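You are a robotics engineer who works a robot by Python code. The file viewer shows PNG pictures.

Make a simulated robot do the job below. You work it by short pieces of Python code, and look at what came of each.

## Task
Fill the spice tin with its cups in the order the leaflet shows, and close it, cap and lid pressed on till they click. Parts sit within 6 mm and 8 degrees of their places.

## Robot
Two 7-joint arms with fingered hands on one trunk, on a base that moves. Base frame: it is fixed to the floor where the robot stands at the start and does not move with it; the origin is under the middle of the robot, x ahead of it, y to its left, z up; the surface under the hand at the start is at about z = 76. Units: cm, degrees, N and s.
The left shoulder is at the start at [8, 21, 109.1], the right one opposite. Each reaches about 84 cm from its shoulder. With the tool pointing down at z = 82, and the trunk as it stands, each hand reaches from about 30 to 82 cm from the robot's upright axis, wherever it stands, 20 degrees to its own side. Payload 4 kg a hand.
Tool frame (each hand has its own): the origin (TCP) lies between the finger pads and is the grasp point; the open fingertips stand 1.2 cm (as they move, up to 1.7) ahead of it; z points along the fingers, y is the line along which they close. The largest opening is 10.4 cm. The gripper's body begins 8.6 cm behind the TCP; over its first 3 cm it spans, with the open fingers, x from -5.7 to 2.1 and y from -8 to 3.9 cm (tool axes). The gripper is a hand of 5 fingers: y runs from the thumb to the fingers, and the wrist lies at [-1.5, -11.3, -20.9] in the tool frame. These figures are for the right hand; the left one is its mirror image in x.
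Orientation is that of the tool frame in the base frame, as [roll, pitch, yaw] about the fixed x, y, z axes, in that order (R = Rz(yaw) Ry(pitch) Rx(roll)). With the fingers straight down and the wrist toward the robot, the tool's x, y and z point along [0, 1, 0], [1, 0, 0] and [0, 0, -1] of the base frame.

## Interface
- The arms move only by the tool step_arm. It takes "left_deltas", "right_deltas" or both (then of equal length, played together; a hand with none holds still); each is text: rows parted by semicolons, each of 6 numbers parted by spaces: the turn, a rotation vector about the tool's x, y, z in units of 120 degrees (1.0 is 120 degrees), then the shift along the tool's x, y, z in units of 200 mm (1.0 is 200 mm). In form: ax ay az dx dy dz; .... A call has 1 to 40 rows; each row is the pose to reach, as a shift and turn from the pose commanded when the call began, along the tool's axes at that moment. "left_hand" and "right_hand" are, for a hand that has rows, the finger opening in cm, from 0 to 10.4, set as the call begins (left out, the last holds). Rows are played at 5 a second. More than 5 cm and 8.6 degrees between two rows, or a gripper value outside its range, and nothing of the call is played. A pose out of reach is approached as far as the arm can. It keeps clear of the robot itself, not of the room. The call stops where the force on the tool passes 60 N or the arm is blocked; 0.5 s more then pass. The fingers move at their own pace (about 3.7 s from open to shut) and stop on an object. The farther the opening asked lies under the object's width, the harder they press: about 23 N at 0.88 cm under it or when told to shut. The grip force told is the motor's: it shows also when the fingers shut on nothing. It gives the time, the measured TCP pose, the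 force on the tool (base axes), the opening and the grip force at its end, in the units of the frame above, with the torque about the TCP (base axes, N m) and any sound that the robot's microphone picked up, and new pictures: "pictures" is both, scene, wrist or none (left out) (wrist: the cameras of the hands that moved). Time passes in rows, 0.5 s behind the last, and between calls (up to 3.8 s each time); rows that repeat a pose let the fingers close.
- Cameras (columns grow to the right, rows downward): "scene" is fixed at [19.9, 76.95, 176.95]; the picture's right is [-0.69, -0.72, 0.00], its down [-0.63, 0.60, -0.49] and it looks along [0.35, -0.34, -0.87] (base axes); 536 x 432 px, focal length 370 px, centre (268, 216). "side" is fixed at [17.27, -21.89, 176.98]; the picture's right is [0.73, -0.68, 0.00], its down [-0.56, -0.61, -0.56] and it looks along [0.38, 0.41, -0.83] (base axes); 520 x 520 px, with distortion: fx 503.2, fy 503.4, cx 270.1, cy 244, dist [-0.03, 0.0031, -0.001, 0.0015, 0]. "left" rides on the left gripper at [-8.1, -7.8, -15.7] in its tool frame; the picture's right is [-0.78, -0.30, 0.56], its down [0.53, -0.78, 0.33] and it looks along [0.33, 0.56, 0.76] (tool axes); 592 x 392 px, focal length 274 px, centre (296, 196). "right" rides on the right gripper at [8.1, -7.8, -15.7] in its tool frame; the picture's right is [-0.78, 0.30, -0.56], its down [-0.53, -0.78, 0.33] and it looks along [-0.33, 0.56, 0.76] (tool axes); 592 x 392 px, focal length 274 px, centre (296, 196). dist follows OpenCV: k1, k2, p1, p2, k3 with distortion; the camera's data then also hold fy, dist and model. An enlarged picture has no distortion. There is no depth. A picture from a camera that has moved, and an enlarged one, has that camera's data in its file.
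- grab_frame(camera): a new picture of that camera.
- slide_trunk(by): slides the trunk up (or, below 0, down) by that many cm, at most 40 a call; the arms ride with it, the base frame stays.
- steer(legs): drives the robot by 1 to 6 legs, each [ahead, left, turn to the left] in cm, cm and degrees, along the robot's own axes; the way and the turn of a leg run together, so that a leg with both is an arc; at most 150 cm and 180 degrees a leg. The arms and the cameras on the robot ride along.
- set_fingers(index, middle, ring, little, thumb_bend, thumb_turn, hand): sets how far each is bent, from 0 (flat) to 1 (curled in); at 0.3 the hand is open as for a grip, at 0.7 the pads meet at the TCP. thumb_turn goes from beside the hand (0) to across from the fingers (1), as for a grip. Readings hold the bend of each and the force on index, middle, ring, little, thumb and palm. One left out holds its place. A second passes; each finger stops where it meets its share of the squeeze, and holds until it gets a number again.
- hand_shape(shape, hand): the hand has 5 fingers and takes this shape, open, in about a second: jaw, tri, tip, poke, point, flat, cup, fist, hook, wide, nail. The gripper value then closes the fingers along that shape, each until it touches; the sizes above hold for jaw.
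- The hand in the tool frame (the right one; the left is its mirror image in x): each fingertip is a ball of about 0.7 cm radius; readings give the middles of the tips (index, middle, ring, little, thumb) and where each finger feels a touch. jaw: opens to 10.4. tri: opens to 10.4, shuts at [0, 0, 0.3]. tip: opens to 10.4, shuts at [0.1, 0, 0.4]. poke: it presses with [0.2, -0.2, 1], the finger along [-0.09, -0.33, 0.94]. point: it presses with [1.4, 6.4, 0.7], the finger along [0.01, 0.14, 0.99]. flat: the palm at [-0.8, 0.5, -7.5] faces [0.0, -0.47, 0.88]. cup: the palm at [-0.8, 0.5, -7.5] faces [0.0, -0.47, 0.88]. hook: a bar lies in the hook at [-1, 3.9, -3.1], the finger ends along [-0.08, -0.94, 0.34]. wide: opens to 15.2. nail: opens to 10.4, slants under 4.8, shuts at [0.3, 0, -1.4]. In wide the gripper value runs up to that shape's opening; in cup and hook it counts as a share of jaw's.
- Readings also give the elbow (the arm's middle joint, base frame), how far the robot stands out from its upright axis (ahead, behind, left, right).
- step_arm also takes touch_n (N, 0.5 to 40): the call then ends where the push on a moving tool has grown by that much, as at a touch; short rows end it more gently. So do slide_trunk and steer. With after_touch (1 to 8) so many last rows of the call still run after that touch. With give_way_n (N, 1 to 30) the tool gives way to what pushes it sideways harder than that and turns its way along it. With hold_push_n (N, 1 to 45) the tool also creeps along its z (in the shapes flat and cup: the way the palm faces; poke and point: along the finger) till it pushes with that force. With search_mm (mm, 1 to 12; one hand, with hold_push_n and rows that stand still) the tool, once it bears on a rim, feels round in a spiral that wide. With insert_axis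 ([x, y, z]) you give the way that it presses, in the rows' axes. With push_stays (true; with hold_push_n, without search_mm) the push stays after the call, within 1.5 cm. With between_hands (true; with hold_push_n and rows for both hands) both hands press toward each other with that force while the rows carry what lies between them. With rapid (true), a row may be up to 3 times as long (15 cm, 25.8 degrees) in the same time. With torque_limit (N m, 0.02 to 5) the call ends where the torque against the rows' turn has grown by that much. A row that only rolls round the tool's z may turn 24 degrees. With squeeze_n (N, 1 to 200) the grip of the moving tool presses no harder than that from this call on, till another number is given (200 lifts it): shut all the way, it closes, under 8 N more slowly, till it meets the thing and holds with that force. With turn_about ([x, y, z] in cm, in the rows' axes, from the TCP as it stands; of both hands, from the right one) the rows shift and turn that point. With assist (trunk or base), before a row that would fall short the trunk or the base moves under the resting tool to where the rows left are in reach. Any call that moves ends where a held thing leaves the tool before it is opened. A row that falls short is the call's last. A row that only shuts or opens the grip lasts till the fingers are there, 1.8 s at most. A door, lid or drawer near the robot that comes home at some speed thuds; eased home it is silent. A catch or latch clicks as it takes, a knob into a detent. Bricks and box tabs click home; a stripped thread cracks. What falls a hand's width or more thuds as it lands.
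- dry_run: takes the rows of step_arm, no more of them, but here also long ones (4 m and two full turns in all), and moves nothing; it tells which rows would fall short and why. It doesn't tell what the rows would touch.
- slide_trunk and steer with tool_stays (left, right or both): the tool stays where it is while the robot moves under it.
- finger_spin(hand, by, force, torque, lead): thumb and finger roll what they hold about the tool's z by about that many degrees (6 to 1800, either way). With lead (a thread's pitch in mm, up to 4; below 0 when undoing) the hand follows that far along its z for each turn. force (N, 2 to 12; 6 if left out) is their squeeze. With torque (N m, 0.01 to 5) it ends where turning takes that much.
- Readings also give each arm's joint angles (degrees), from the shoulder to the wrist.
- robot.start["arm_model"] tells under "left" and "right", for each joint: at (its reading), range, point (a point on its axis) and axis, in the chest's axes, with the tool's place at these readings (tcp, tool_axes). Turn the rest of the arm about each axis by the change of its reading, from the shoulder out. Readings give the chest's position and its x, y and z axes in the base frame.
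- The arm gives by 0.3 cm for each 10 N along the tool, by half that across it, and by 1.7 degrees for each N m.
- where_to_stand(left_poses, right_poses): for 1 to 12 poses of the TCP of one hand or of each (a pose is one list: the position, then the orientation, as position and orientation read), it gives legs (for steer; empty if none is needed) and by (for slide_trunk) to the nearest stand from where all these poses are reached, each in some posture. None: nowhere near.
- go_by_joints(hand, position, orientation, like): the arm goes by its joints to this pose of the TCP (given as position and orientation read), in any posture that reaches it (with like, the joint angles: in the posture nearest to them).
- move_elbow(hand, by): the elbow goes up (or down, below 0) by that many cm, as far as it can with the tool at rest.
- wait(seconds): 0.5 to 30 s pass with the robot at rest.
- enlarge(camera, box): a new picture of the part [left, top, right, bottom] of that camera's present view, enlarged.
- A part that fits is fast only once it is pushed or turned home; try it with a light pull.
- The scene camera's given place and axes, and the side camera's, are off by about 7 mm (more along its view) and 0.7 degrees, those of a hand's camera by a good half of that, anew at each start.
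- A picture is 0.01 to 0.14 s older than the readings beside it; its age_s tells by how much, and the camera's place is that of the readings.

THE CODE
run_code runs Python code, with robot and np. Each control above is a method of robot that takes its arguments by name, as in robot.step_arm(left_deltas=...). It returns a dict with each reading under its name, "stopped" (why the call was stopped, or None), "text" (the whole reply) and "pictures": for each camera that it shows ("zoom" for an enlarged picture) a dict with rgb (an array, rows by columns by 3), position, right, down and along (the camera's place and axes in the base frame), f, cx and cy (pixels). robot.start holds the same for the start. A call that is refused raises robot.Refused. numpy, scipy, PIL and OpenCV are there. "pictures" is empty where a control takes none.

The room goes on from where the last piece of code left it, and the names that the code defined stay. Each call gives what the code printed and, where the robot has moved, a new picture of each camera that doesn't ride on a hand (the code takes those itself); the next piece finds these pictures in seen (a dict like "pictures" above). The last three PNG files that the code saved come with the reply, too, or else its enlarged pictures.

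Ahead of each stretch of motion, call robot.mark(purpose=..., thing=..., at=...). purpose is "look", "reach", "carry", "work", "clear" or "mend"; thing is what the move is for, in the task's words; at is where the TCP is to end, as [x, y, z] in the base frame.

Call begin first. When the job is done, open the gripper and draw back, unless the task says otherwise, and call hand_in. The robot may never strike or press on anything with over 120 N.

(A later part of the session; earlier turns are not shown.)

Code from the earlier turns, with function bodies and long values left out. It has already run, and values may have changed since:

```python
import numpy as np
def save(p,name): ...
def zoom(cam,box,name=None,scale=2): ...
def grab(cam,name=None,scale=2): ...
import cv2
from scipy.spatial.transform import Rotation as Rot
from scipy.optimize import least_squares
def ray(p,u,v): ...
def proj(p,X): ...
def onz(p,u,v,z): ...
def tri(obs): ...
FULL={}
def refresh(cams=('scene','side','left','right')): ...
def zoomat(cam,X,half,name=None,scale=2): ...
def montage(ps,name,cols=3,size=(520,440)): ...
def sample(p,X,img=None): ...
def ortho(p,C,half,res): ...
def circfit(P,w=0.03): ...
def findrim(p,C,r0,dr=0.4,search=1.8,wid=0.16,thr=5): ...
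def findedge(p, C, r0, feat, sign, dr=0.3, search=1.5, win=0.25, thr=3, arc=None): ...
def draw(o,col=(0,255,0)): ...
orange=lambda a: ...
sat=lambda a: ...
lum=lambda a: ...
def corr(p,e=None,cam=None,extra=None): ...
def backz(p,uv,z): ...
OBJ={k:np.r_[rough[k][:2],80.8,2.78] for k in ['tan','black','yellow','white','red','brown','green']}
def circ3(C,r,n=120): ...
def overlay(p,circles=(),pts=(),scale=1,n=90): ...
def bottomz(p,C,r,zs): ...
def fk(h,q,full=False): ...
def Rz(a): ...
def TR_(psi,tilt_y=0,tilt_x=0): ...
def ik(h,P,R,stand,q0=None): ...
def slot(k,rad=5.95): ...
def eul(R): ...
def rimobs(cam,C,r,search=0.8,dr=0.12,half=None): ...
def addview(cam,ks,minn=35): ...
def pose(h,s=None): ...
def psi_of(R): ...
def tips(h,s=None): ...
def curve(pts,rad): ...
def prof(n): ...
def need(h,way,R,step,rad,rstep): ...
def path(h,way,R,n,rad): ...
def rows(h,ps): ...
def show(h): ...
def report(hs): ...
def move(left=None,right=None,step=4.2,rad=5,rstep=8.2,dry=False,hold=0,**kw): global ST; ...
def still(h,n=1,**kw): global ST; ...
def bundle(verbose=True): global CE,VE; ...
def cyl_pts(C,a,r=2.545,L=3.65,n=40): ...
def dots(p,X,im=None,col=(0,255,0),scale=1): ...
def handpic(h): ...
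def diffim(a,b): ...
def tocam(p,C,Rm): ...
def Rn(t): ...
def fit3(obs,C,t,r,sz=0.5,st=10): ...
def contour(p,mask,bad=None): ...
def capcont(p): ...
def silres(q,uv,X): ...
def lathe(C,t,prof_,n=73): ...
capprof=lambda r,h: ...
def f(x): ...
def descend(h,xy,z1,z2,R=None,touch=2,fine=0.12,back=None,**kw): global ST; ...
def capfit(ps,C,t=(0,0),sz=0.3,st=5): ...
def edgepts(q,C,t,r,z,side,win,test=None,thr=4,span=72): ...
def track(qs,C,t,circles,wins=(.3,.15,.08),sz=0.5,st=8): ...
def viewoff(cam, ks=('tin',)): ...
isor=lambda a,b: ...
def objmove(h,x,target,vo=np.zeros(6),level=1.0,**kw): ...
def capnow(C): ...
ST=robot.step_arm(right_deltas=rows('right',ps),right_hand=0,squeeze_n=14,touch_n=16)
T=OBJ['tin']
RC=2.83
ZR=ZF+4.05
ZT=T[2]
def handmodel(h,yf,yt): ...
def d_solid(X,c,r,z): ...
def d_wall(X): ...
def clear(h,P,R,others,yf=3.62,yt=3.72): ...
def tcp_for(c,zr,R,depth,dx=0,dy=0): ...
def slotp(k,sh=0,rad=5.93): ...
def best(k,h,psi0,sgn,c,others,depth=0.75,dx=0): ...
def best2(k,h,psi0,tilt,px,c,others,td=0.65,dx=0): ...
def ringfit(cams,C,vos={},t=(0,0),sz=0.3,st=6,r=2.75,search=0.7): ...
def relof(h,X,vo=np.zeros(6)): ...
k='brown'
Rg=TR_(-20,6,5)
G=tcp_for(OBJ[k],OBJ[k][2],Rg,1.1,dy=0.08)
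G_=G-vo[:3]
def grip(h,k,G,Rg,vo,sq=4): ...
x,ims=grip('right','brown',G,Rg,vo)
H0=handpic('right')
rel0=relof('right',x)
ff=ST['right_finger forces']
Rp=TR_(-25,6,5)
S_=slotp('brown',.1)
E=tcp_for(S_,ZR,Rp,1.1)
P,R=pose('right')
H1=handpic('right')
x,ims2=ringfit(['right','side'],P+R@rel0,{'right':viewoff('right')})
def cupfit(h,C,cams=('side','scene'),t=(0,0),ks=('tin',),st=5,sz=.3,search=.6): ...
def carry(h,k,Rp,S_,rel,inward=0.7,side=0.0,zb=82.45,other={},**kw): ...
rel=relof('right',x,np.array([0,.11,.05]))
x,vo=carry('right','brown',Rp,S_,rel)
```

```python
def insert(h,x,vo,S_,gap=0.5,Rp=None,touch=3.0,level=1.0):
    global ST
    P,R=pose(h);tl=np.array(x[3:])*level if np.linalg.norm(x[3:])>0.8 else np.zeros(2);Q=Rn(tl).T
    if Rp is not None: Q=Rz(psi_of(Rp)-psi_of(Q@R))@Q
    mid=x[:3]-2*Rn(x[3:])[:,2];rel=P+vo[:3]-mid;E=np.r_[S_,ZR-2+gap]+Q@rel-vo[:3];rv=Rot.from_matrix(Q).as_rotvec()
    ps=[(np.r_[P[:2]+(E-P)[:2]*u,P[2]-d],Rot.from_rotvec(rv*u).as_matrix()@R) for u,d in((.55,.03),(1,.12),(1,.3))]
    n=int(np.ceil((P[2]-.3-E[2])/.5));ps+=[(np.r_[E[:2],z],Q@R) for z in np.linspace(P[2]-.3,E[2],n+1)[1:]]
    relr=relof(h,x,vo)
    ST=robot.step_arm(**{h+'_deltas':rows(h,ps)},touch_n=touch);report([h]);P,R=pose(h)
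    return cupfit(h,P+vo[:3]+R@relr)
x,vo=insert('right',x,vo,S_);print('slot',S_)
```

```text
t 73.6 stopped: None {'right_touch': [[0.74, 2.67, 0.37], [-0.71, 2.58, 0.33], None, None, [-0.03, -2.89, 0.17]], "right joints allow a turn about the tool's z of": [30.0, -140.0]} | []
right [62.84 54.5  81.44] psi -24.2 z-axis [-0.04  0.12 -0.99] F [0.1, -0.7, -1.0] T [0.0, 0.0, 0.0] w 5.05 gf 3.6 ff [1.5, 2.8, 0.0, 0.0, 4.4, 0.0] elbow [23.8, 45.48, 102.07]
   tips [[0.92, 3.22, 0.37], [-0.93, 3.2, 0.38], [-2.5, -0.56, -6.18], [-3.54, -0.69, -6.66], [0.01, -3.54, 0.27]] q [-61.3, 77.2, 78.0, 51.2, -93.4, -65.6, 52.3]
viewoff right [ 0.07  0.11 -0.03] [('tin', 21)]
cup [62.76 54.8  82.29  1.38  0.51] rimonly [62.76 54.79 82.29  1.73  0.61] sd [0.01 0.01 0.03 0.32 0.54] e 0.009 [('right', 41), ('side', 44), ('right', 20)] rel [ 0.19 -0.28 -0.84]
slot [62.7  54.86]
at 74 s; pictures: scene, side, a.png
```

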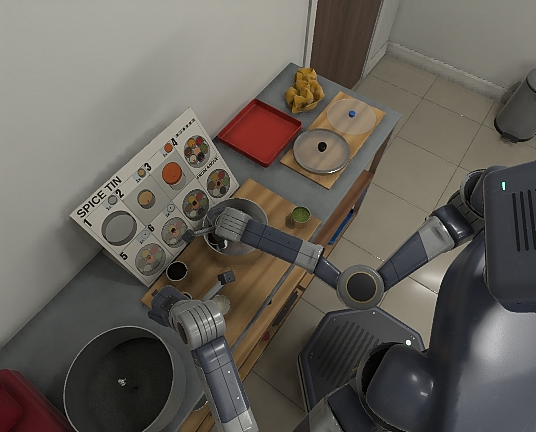

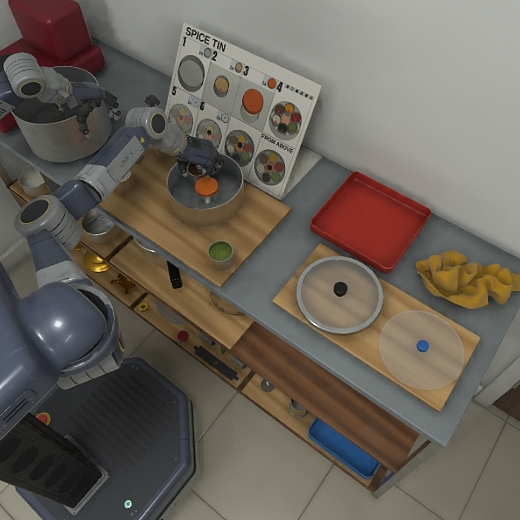

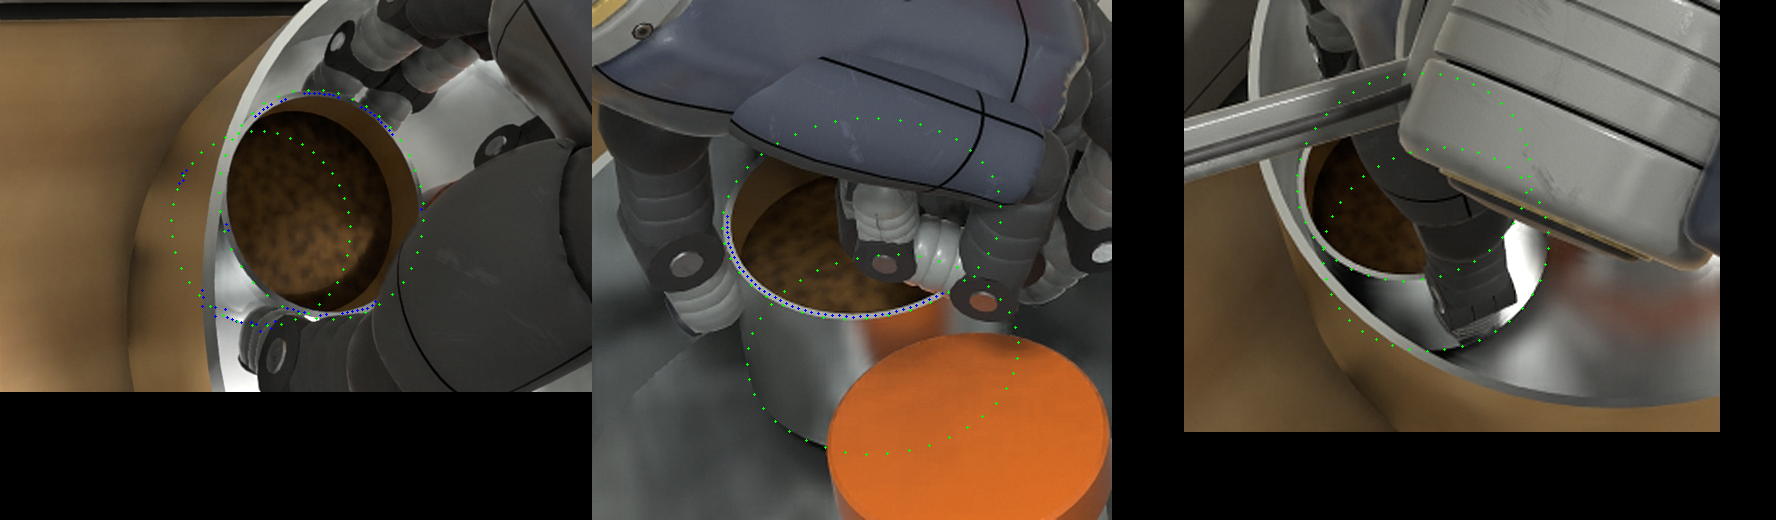

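```python
def setdown(h,k,x,S_,w=5.9,extra=0.03):
    P,R=pose(h);bot=x[:3]-3*Rn(x[3:])[:,2];d=np.r_[S_-bot[:2],ZR-x[2]-extra];print('d',d);assert np.abs(d[:2]).max()<.35 and -1<d[2]<.1
    move(**{h:([P+d*[1,1,.35],P+d],None)},step=0.3,rad=.1)
    robot.mark(purpose='clear',thing=k+' cup',at=list(P+d+[0,0,6]))
    still(h,1,**{h+'_hand':w})
    return cupfit(h,np.r_[S_,ZR],st=1)
x,vo=setdown('right','brown',x,S_);print('slot',S_)
```

```text
d [ 0.01  0.08 -0.55]
t 74.3 stopped: None {'right_touch': [[0.67, 2.68, 0.45], [-0.68, 2.54, 0.45], None, None, [-0.11, -2.99, 0.19]], "right joints allow a turn about the tool's z of": [30.0, -140.0]} | []
right [62.86 54.68 80.97] psi -24.2 z-axis [-0.04  0.12 -0.99] F [-0.6, -0.5, 1.4] T [-0.02, -0.07, 0.02] w 5.05 gf 3.5 ff [1.4, 3.0, 0.0, 0.1, 4.3, 0.0] elbow [24.05, 45.71, 101.51]
   tips [[0.92, 3.22, 0.37], [-0.93, 3.2, 0.38], [-2.5, -0.56, -6.18], [-3.54, -0.69, -6.66], [0.01, -3.54, 0.27]] q [-61.0, 76.6, 77.9, 50.5, -93.2, -65.2, 53.0]
t 75.6 stopped: None {'left_mean force': [-0.03, 0.11, -0.05], 'right_mean force': [0.02, -0.24, 0.33], "right joints allow a turn about the tool's z of": [30.0, -140.0]} | []
right [62.85 54.7  80.94] psi -24.2 z-axis [-0.04  0.12 -0.99] F [0.5, 0.1, -0.4] T [0.02, -0.02, 0.01] w 5.89 gf 0.1 ff [0.0, 0.1, 0.0, 0.0, 0.0, 0.0] elbow [24.05, 45.71, 101.51]
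   tips [[0.78, 3.59, 0.39], [-0.79, 3.61, 0.33], [-2.57, -0.71, -5.76], [-3.61, -0.85, -6.32], [-0.07, -3.85, 0.24]] q [-61.0, 76.6, 77.9, 50.5, -93.2, -65.2, 53.0]
viewoff right [-0.01  0.01  0.05] [('tin', 22)]
cup [62.72 54.95 81.77  0.02 -0.15] rimonly [62.71 54.93 81.76  0.26  0.13] sd [0.01 0.01 0.02 0.36 0.41] e 0.008 [('right', 25), ('side', 47), ('scene', 21), ('right', 17)] rel [ 0.24 -0.27 -0.74]
slot [62.7  54.86]
at 76 s; pictures: scene, side, a.png
```

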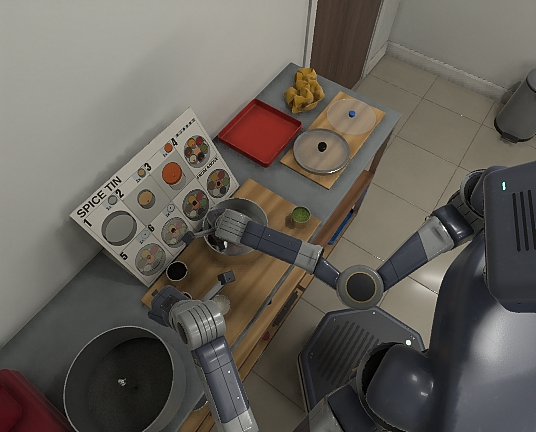

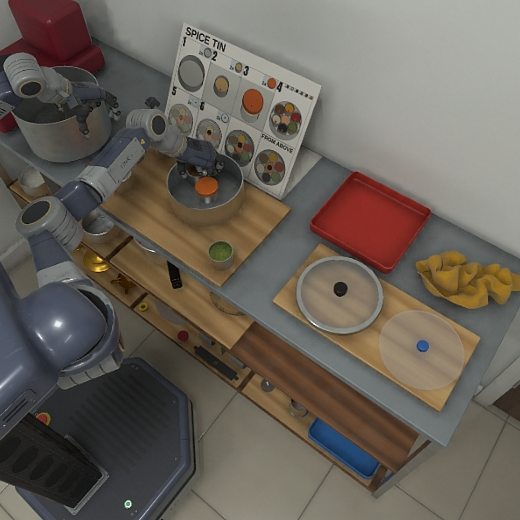

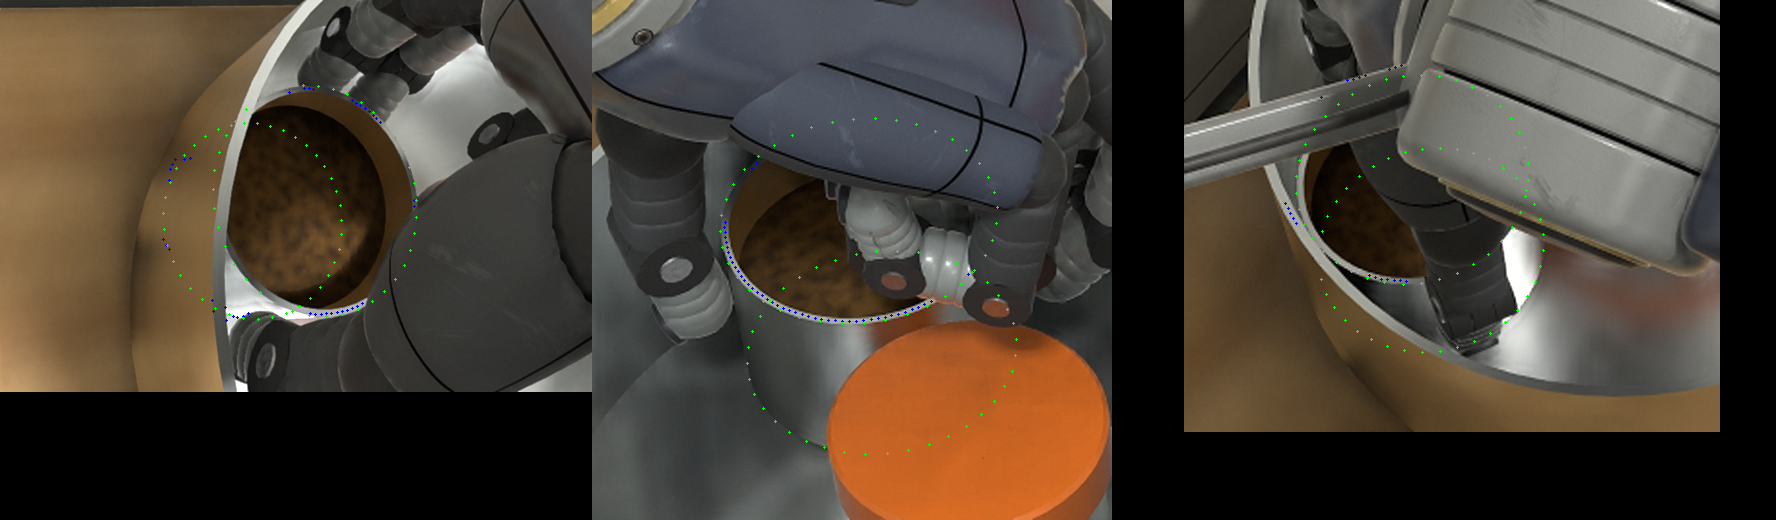

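```python
PLACED={'brown':x[:2].copy()}
def leave_rows(h,way,R,n,rad=4,lift=(0.4,1.2,2.4,4.0),dxy=(0,0)):
    # straight up out of the gap, then a flowing path
    P0,R0_=pose(h);dxy=np.array(dxy);ps=[(P0+np.r_[dxy*min(1,max(0,(z-1.2)/2.8)),z],R0_) for z in lift];c,s=curve([ps[-1][0]]+list(way),rad)
    m=n-len(lift);k=np.arange(m)+.5;v=np.minimum(1,np.minimum(k+1.6,m-k+.25)/3);u=np.cumsum(v)/v.sum();ur=prof(m);rv=Rot.from_matrix(R0_.T@R).as_rotvec()
    return ps+[(np.array([np.interp(u[i]*s[-1],s,c[:,j]) for j in range(3)]),R0_@Rot.from_rotvec(rv*ur[i]).as_matrix()) for i in range(m)]
def play(d,**kw):
    global ST
    a={h+'_deltas':rows(h,ps) for h,ps in d.items()}
    for h,ps in d.items():
        pp=[pose(h)]+ps;print(h,'max step',round(max(np.linalg.norm(b[0]-a_[0]) for a_,b in zip(pp,pp[1:])),2),round(max(np.degrees(Rot.from_matrix(a_[1].T@b[1]).magnitude()) for a_,b in zip(pp,pp[1:])),1))
    r=robot.dry_run(**a);assert 'every row is in reach' in r['text'],r['text']
    ST=robot.step_arm(**a,**kw);report(d)
k='white';Rg=TR_(-100,-7,6);DEP=1.1;G=tcp_for(OBJ[k],OBJ[k][2],Rg,DEP,dy=0.12)
robot.mark(purpose='reach',thing='white cup',at=list(G))
P,R=pose('right');n=16
play({'right':leave_rows('right',[[P[0],P[1]-1,89.5],[54,18,90]],TR_(-5),n),'left':path('left',[G+[0,1,8],G+[0,0,3.2]],Rg,n,3)},left_hand=6.7)
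vo=viewoff('left',('white','red','yellow','black','tin'))
P,R=pose('left');print('true',P+vo[:3],'G',G)
xb,_=cupfit(None,np.r_[PLACED['brown'],ZR],st=.1);PLACED['brown']=xb[:2]
montage([FULL['left']],'b.png',cols=1)
```

```text
right max step 3.86 2.2
left max step 0.91 8.2
t 79.2 stopped: None {"left joints allow a turn about the tool's z of": [100.0, -250.0], "right joints allow a turn about the tool's z of": [200.0, -140.0]} | []
right [53.92 17.84 89.92] psi -5.1 z-axis [ 0.01  0.01 -1.  ] F [-0.1, -1.3, -0.2] T [0.01, 0.0, -0.01] w 5.89 gf 0.0 ff [0.0, 0.0, 0.0, 0.1, 0.0, 0.0] elbow [29.79, 44.62, 107.16]
   tips [[0.78, 3.59, 0.39], [-0.91, 3.61, 0.41], [-2.51, -0.74, -5.65], [-3.62, -0.83, -6.2], [-0.07, -3.85, 0.24]] q [-49.9, 86.4, 84.4, 121.7, -58.1, -76.4, -58.5]
left [47.39 67.03 83.8 ] psi -100.8 z-axis [-0.1   0.12 -0.99] F [1.0, -0.4, -0.2] T [0.03, 0.01, 0.01] w 6.75 gf 0.0 ff [0.0, 0.0, 0.0, 0.0, 0.0, 0.0] elbow [24.54, 82.56, 99.03]
   tips [[-0.89, 4.11, 0.37], [0.94, 4.14, 0.37], [2.47, -0.69, -5.51], [3.57, -0.78, -6.06], [0.01, -4.07, 0.31]] q [43.3, 70.9, -69.8, 70.0, 97.0, -104.9, -79.9]
viewoff left [ 0.04 -0.13 -0.12] [('white', 66), ('red', 120), ('yellow', 46), ('black', 36), ('tin', 49)]
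true [47.43 66.9  83.68] G [47.48 67.15 80.63]
cup [62.73 54.93 81.75 -0.    0.  ] rimonly [62.73 54.93 81.75 -0.    0.  ] sd [0.01 0.01 0.01 0.09 0.09] e 0.004 [('side', 107), ('scene', 79)] rel
at 79 s; pictures: scene, side, a.png, b.png
```

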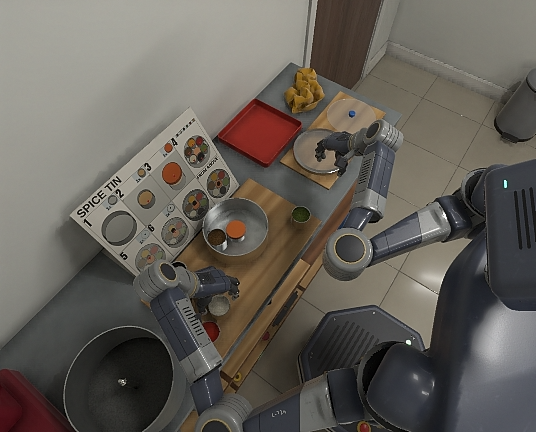

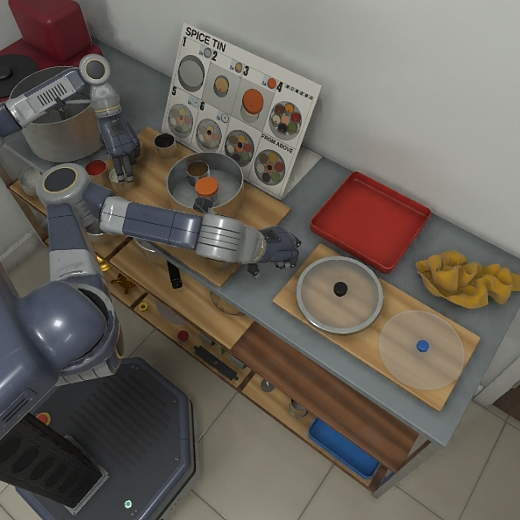

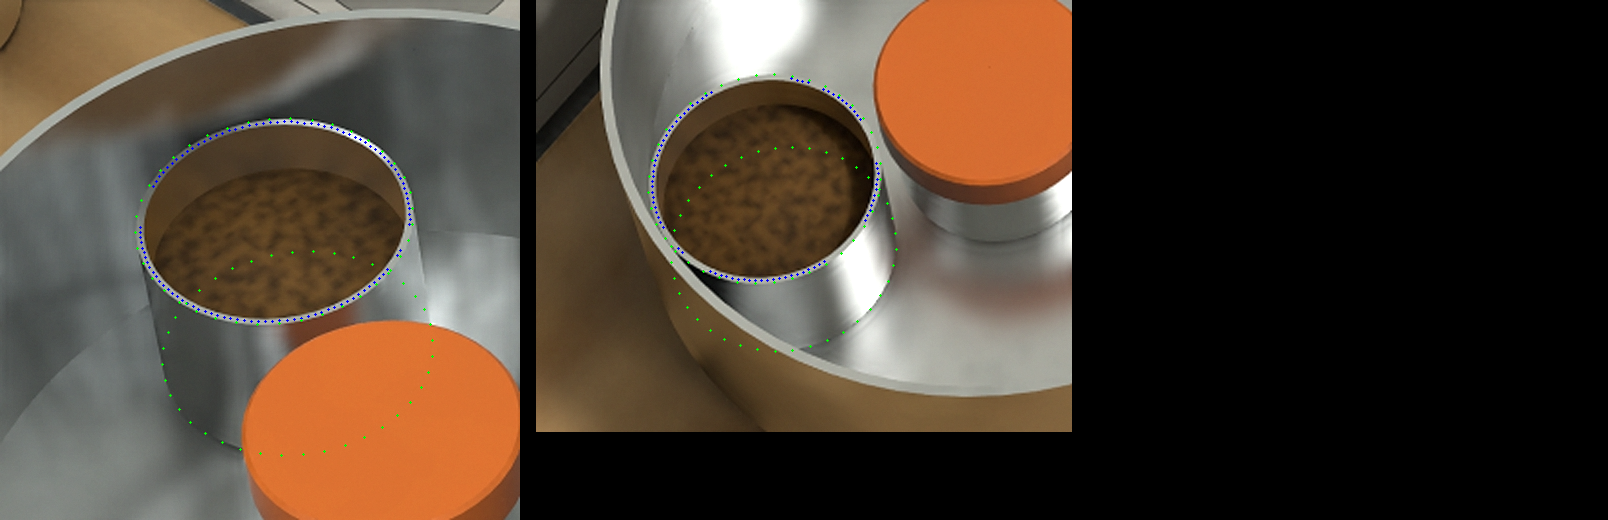

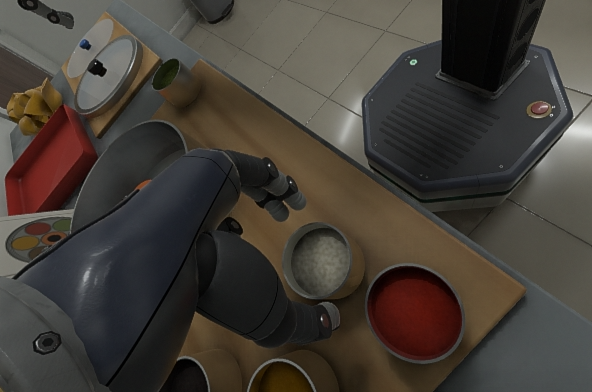

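```python
x,ims=grip('left','white',G,Rg,vo)
x,vo=cupfit('left',OBJ['white'],ks=('red','tin'),st=1);rel=relof('left',x,vo)
S_=slotp('white',.1)
def bestpsi(h,psi0,S_,rel,others,yf=3.6,yt=3.8,dz=0):
    P,R=pose(h);r=[]
    for p in np.arange(psi0-20,psi0+20,1.):
        Rp=Rz(p-psi_of(R))@R;r.append((clear(h,np.r_[S_,ZR+dz]-Rp@rel,Rp,others,yf,yt),p,Rp))
    cl,p,Rp=max(r,key=lambda a:a[0].min());print('best psi',p,cl);return Rp
Rp=bestpsi('left',-126,S_,rel,PLACED.values())
```

```text
t 80.9 stopped: None {"left joints allow a turn about the tool's z of": [100.0, -150.0]} | []
left [47.46 67.2  80.8 ] psi -100.6 z-axis [-0.1   0.12 -0.99] F [0.9, 0.4, -0.2] T [0.02, -0.03, 0.0] w 6.75 gf 0.1 ff [0.0, 0.0, 0.1, 0.0, 0.0, 0.1] elbow [24.28, 82.27, 97.37]
   tips [[-0.89, 4.11, 0.37], [0.94, 4.14, 0.37], [2.47, -0.69, -5.51], [3.57, -0.78, -6.06], [0.01, -4.07, 0.31]] q [43.4, 67.9, -71.3, 68.7, 94.1, -102.8, -82.4]
t 82.4 stopped: None {'left_mean force': [-0.15, 0.2, -0.01], 'left_touch': [[-0.64, 2.54, 0.4], [0.71, 2.63, 0.32], None, None, [-0.03, -2.94, 0.34]], 'right_mean force': [0.03, 0.16, 0.11], "left joints allow a turn about the tool's z of": [100.0, -150.0]} | []
left [47.46 67.19 80.8 ] psi -100.6 z-axis [-0.1   0.12 -0.99] F [-0.3, -0.3, 0.1] T [0.0, -0.03, 0.02] w 5.18 gf 3.8 ff [2.3, 2.0, 0.1, 0.0, 4.0, 0.1] elbow [24.28, 82.27, 97.37]
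   tips [[-0.82, 3.1, 0.41], [0.94, 3.2, 0.33], [2.53, -0.75, -5.99], [3.62, -0.82, -6.67], [0.04, -3.54, 0.33]] q [43.4, 67.9, -71.3, 68.8, 94.1, -102.8, -82.4]
[0.52, 0.51, 0.98, 0.99, 0.48, 1.0]
   left [0.02 0.34 2.74] 31 0.005 
rim [47.46 67.41 81.32 -0.37 -0.26] sd [0.02 0.04 0.11 1.05 1.23] cost 0.6
rel [-0.1  -0.27 -0.49]
viewoff left [-0.01 -0.1   0.03] [('red', 120), ('tin', 58)]
cup [47.46 67.32 81.36 -0.06  0.21] rimonly [47.46 67.32 81.36 -0.06 -0.17] sd [0.01 0.02 0.02 0.23 0.33] e 0.007 [('left', 30), ('side', 28), ('scene', 23), ('left', 46)] rel [-0.1  -0.28 -0.5 ]
best psi -126.0 [0.9  0.35 4.97 1.95 0.34]
at 82 s; pictures: scene, side, a.png
```

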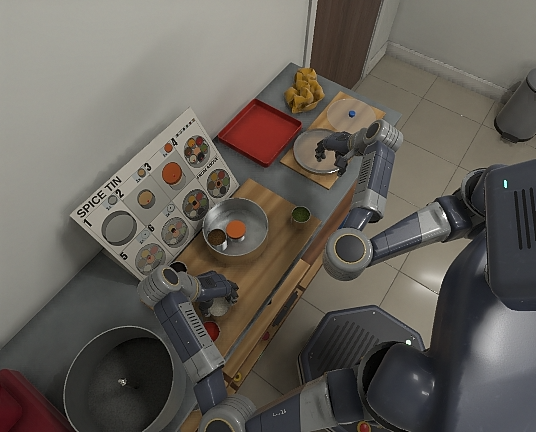

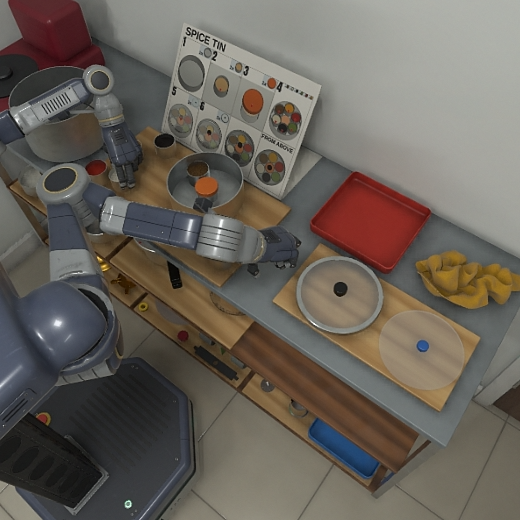

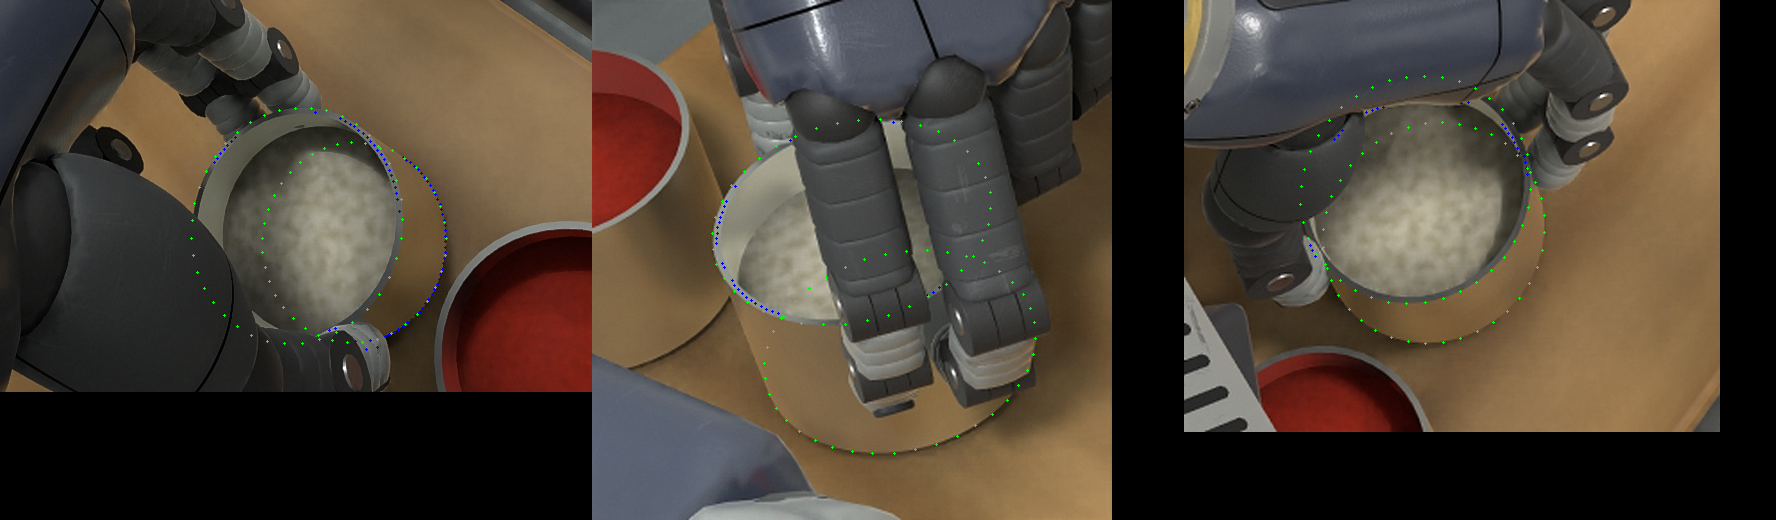

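```python
robot.mark(purpose='carry',thing='white cup',at=list(np.r_[S_,ZR]-Rp@rel))
H0=handpic('left');P,R=pose('left');move(left=([P+[0,0,1.5]],None),step=0.8)
P,R=pose('left');H1=handpic('left')
x,vo=cupfit('left',P+R@rel,ks=('red','tin'))
montage([H0,H1,diffim(H0,H1)],'b.png')
```

```text
t 83.4 stopped: None {'left_touch': [[-0.67, 2.61, 0.5], [0.74, 2.7, 0.49], None, None, [0.03, -2.95, 0.36]], "left joints allow a turn about the tool's z of": [100.0, -250.0]} | []
left [47.43 67.37 82.31] psi -100.6 z-axis [-0.1   0.12 -0.99] F [-0.5, 0.7, -0.4] T [-0.02, 0.0, 0.0] w 5.11 gf 3.6 ff [1.7, 1.8, 0.0, 0.0, 3.5, 0.0] elbow [24.0, 82.51, 98.24]
   tips [[-0.93, 3.07, 0.44], [0.94, 3.2, 0.33], [2.53, -0.66, -6.24], [3.56, -0.74, -6.8], [0.04, -3.54, 0.33]] q [43.6, 70.2, -71.2, 69.6, 96.5, -103.5, -80.9]
viewoff left [-0.1  -0.11  0.08] [('red', 120), ('tin', 53)]
cup [47.44 67.33 82.85  0.02 -0.15] rimonly [47.44 67.32 82.85  0.33 -0.18] sd [0.01 0.02 0.02 0.24 0.34] e 0.005 [('left', 33), ('side', 31), ('scene', 25), ('left', 48)] rel [ 0.04 -0.14 -0.46]
at 83 s; pictures: scene, side, a.png, b.png
```

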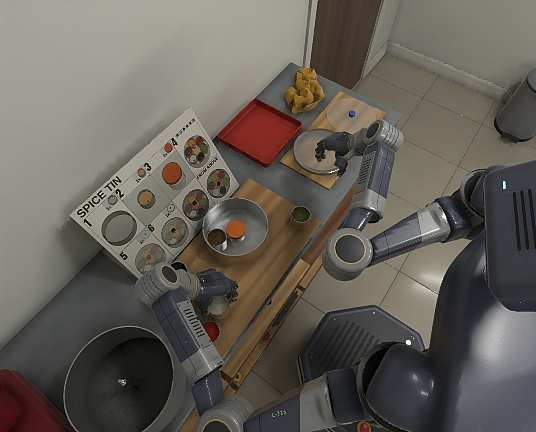

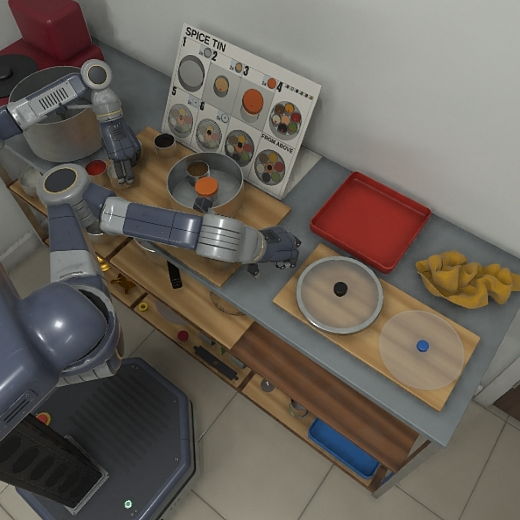

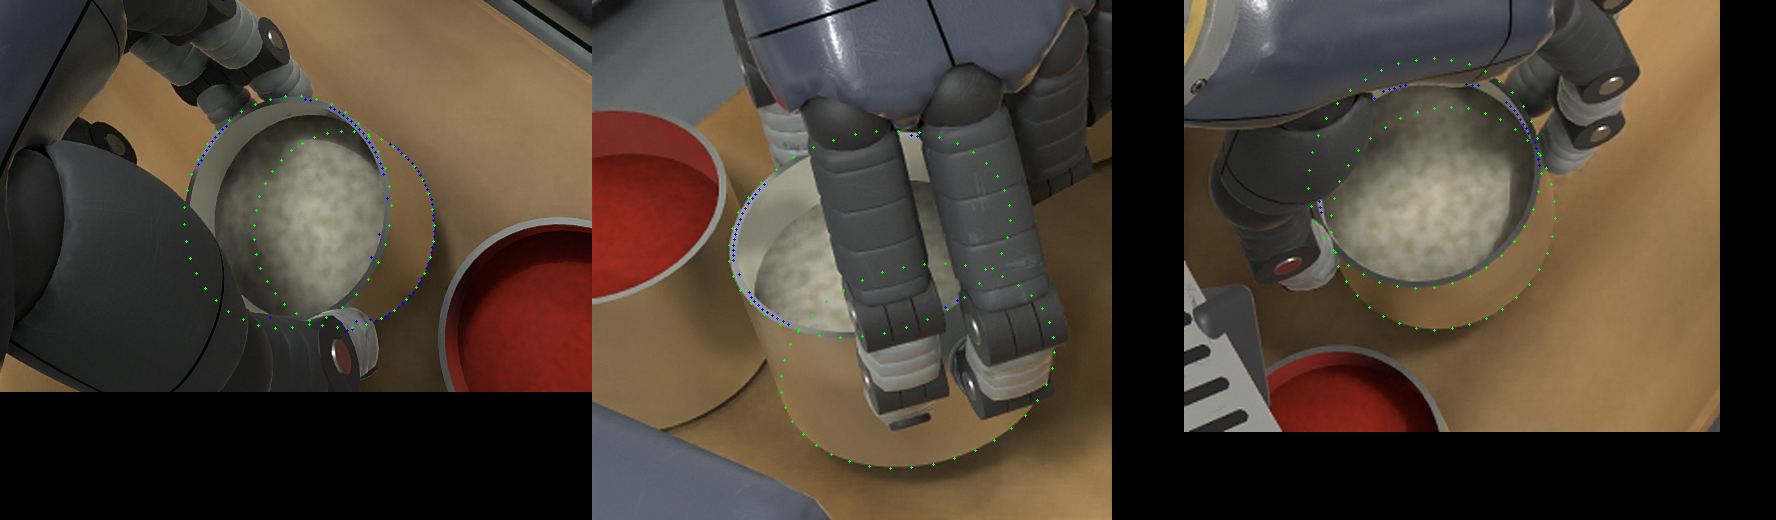

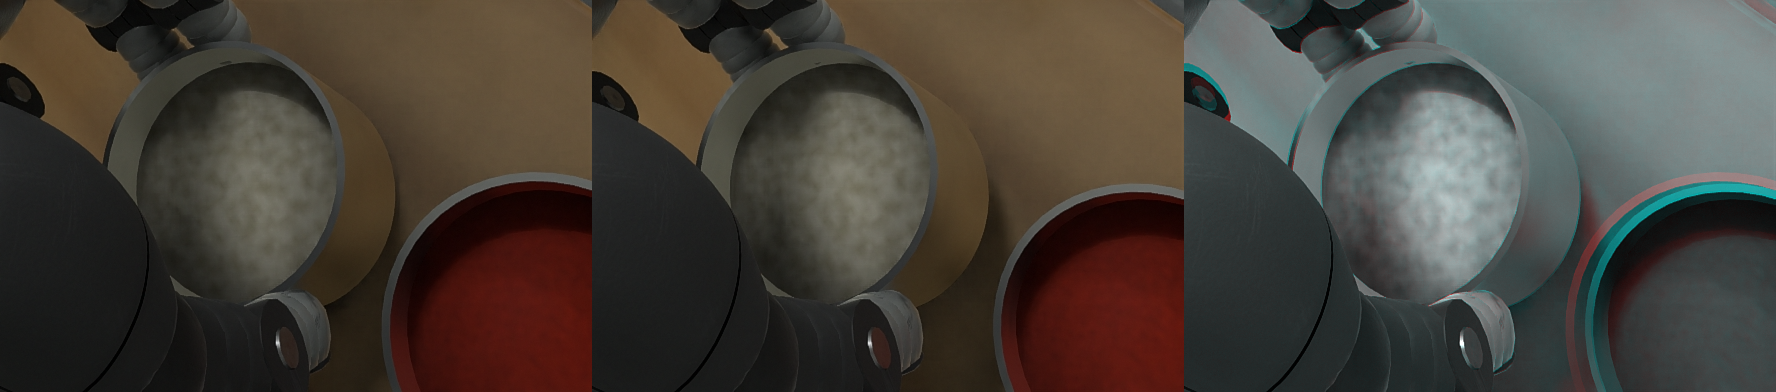

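```python
rel=np.array([-0.05,-0.24,-0.48])
x,vo=carry('left','white',Rp,S_,rel);print('slot',S_)
```

```text
dry 13 every row is in reach
left fingertips at the last pose, as now bent (base frame): [[54.7, 51.0, 85.3], [56.1, 49.9, 85.0], [59.9, 51.0, 91.7], [60.9, 50.4, 92.2], [59.3, 55.8, 85.9]]
t 87.0 stopped: None {'left_touch': [[-0.66, 2.53, 0.55], [0.68, 2.68, 0.5], None, None, [-0.03, -2.84, 0.28]], "left joints allow a turn about the tool's z of": [10.0, -250.0]} | []
left [57.16 52.71 85.95] psi -126.1 z-axis [-0.05  0.15 -0.99] F [-0.7, 0.2, -0.5] T [-0.01, -0.04, -0.02] w 5.13 gf 4.1 ff [1.7, 1.8, 0.1, 0.0, 3.4, 0.1] elbow [37.22, 68.15, 106.66]
   tips [[-0.93, 3.07, 0.44], [0.94, 3.2, 0.33], [2.53, -0.66, -6.24], [3.56, -0.74, -6.8], [0.04, -3.54, 0.33]] q [4.4, 85.7, -79.7, 31.5, 107.4, -107.1, -102.0]
viewoff left [ 0.04 -0.13  0.08] [('tin', 44)]
cup [57.29 52.86 86.46  0.5  -0.01] rimonly [57.29 52.88 86.5   0.63 -1.7 ] sd [0.01 0.01 0.02 0.27 0.29] e 0.006 [('left', 39), ('side', 25), ('scene', 23), ('left', 40)] rel [-0.14 -0.32 -0.38]
slot [56.89 53.67]
at 87 s; pictures: scene, side, a.png
```

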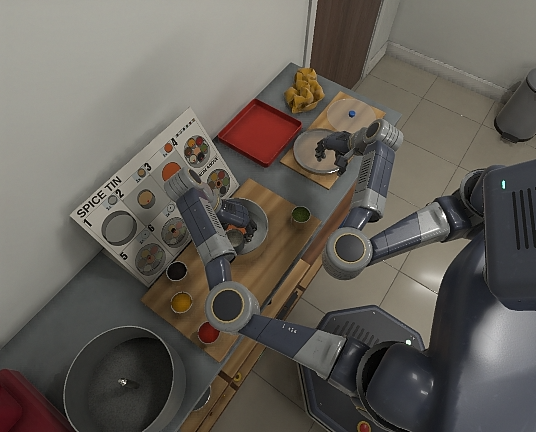

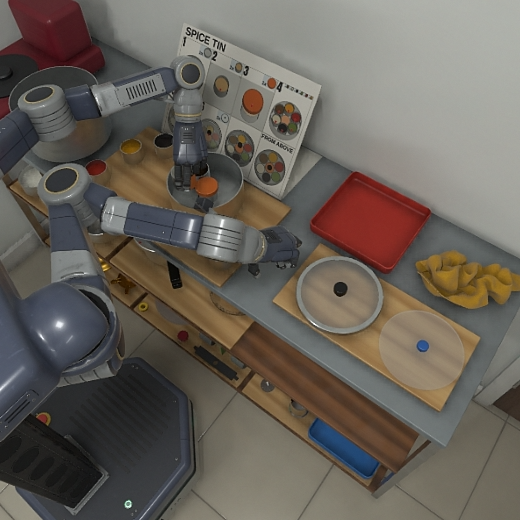

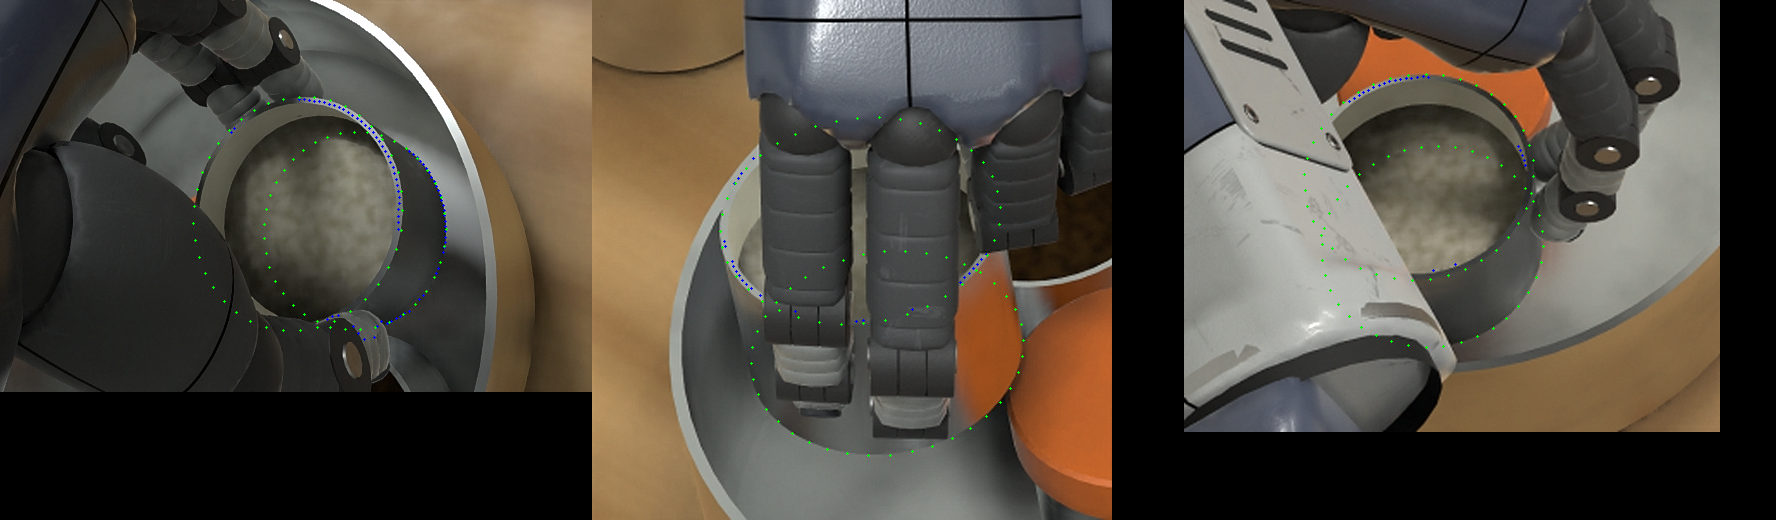

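```python
x,vo=insert('left',x,vo,slotp('white',.17,5.92));print('slot',S_, 'dist to brown',np.linalg.norm(x[:2]-PLACED['brown']))
```

```text
t 89.6 stopped: None {'left_touch': [[-0.68, 2.58, 0.5], [0.69, 2.76, 0.54], None, None, [0.04, -2.89, 0.19]], "left joints allow a turn about the tool's z of": [20.0, -260.0]} | []
left [56.93 53.7  81.61] psi -126.1 z-axis [-0.05  0.15 -0.99] F [-0.6, 0.0, -0.2] T [-0.02, -0.01, 0.01] w 5.03 gf 3.7 ff [1.9, 1.8, 0.0, 0.0, 3.7, 0.1] elbow [37.26, 68.67, 104.56]
   tips [[-0.93, 3.07, 0.44], [0.94, 3.2, 0.33], [2.49, -0.53, -6.21], [3.72, -0.66, -6.65], [0.04, -3.54, 0.33]] q [5.6, 81.7, -82.0, 31.7, 106.5, -103.4, -104.8]
viewoff left [ 0.   -0.02  0.12] [('tin', 36)]
cup [56.86 53.71 82.18 -1.01 -0.05] rimonly [56.86 53.7  82.18 -1.11  0.22] sd [0.01 0.02 0.03 0.64 0.79] e 0.025 [('left', 33), ('side', 22), ('scene', 18), ('left', 10)] rel [-0.13 -0.03 -0.44]
slot [56.89 53.67] dist to brown 5.987889807733929
at 90 s; pictures: scene, side, a.png
```

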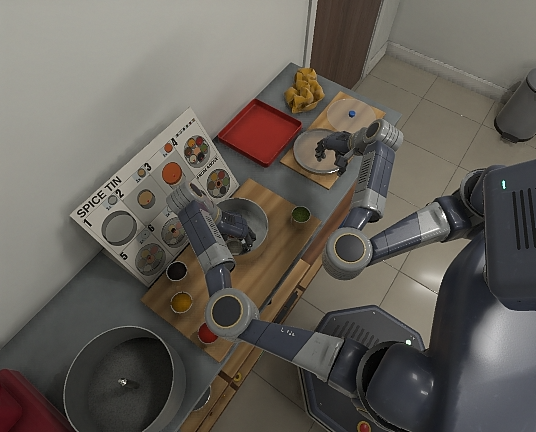

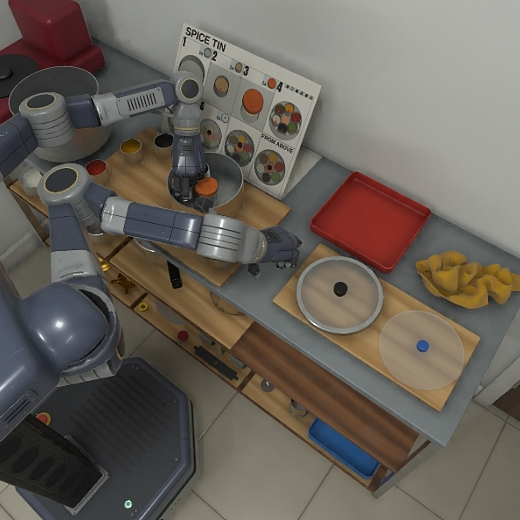

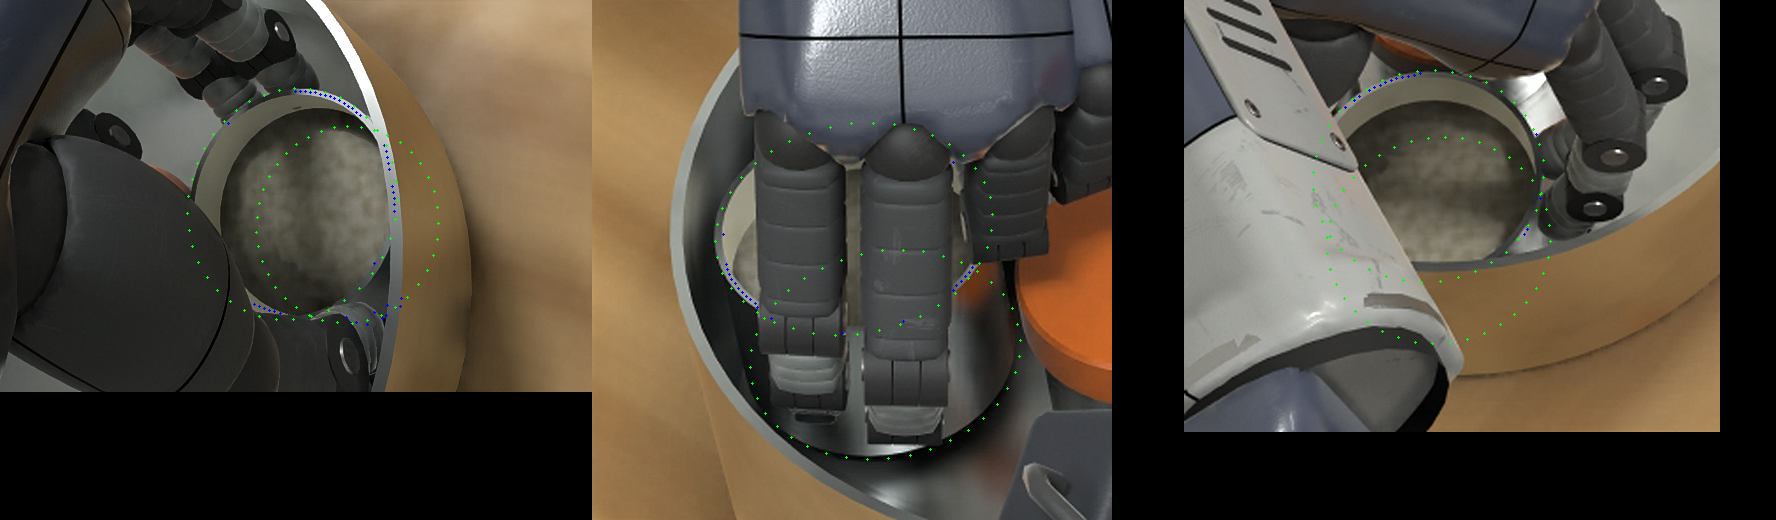

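```python
x[3:]=0
x,vo=setdown('left','white',x,S_,extra=0.06);print('slot',S_)
```

```text
d [ 0.02 -0.04 -0.47]
t 90.5 stopped: None {'left_touch': [[-0.69, 2.68, 0.38], [0.63, 2.68, 0.51], None, None, [0.07, -2.93, 0.25]], "left joints allow a turn about the tool's z of": [20.0, -260.0]} | []
left [56.83 53.66 81.26] psi -126.1 z-axis [-0.05  0.15 -0.99] F [0.0, -0.2, 0.2] T [-0.01, -0.02, 0.01] w 5.03 gf 4.0 ff [1.9, 1.9, 0.1, 0.1, 3.8, 0.0] elbow [37.23, 68.63, 104.13]
   tips [[-0.93, 3.07, 0.44], [0.94, 3.2, 0.33], [2.49, -0.53, -6.21], [3.72, -0.66, -6.65], [0.04, -3.54, 0.33]] q [5.3, 81.3, -81.9, 31.3, 106.3, -103.1, -105.2]
t 91.8 stopped: None {'left_mean force': [0.1, 0.17, 0.27], 'right_mean force': [-0.09, -0.14, -0.06], "left joints allow a turn about the tool's z of": [20.0, -260.0]} | []
left [56.85 53.7  81.17] psi -126.1 z-axis [-0.05  0.15 -0.99] F [0.6, 0.6, 0.2] T [-0.01, 0.02, -0.03] w 5.93 gf 0.1 ff [0.0, 0.0, 0.0, 0.0, 0.0, 0.0] elbow [37.23, 68.63, 104.13]
   tips [[-0.96, 3.63, 0.41], [0.96, 3.59, 0.48], [2.44, -0.59, -5.88], [3.63, -0.78, -6.29], [-0.06, -3.74, 0.24]] q [5.4, 81.3, -81.9, 31.4, 106.2, -103.1, -105.2]
viewoff left [-0.02 -0.07 -0.05] [('tin', 38)]
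cup [56.93 53.64 81.68 -0.41 -0.14] rimonly [56.93 53.64 81.68 -0.3  -0.13] sd [0.01 0.02 0.04 0.5  0.63] e 0.03 [('left', 29), ('side', 22), ('scene', 23), ('left', 9)] rel [ 0.   -0.12 -0.56]
slot [56.89 53.67]
at 92 s; pictures: scene, side, a.png
```

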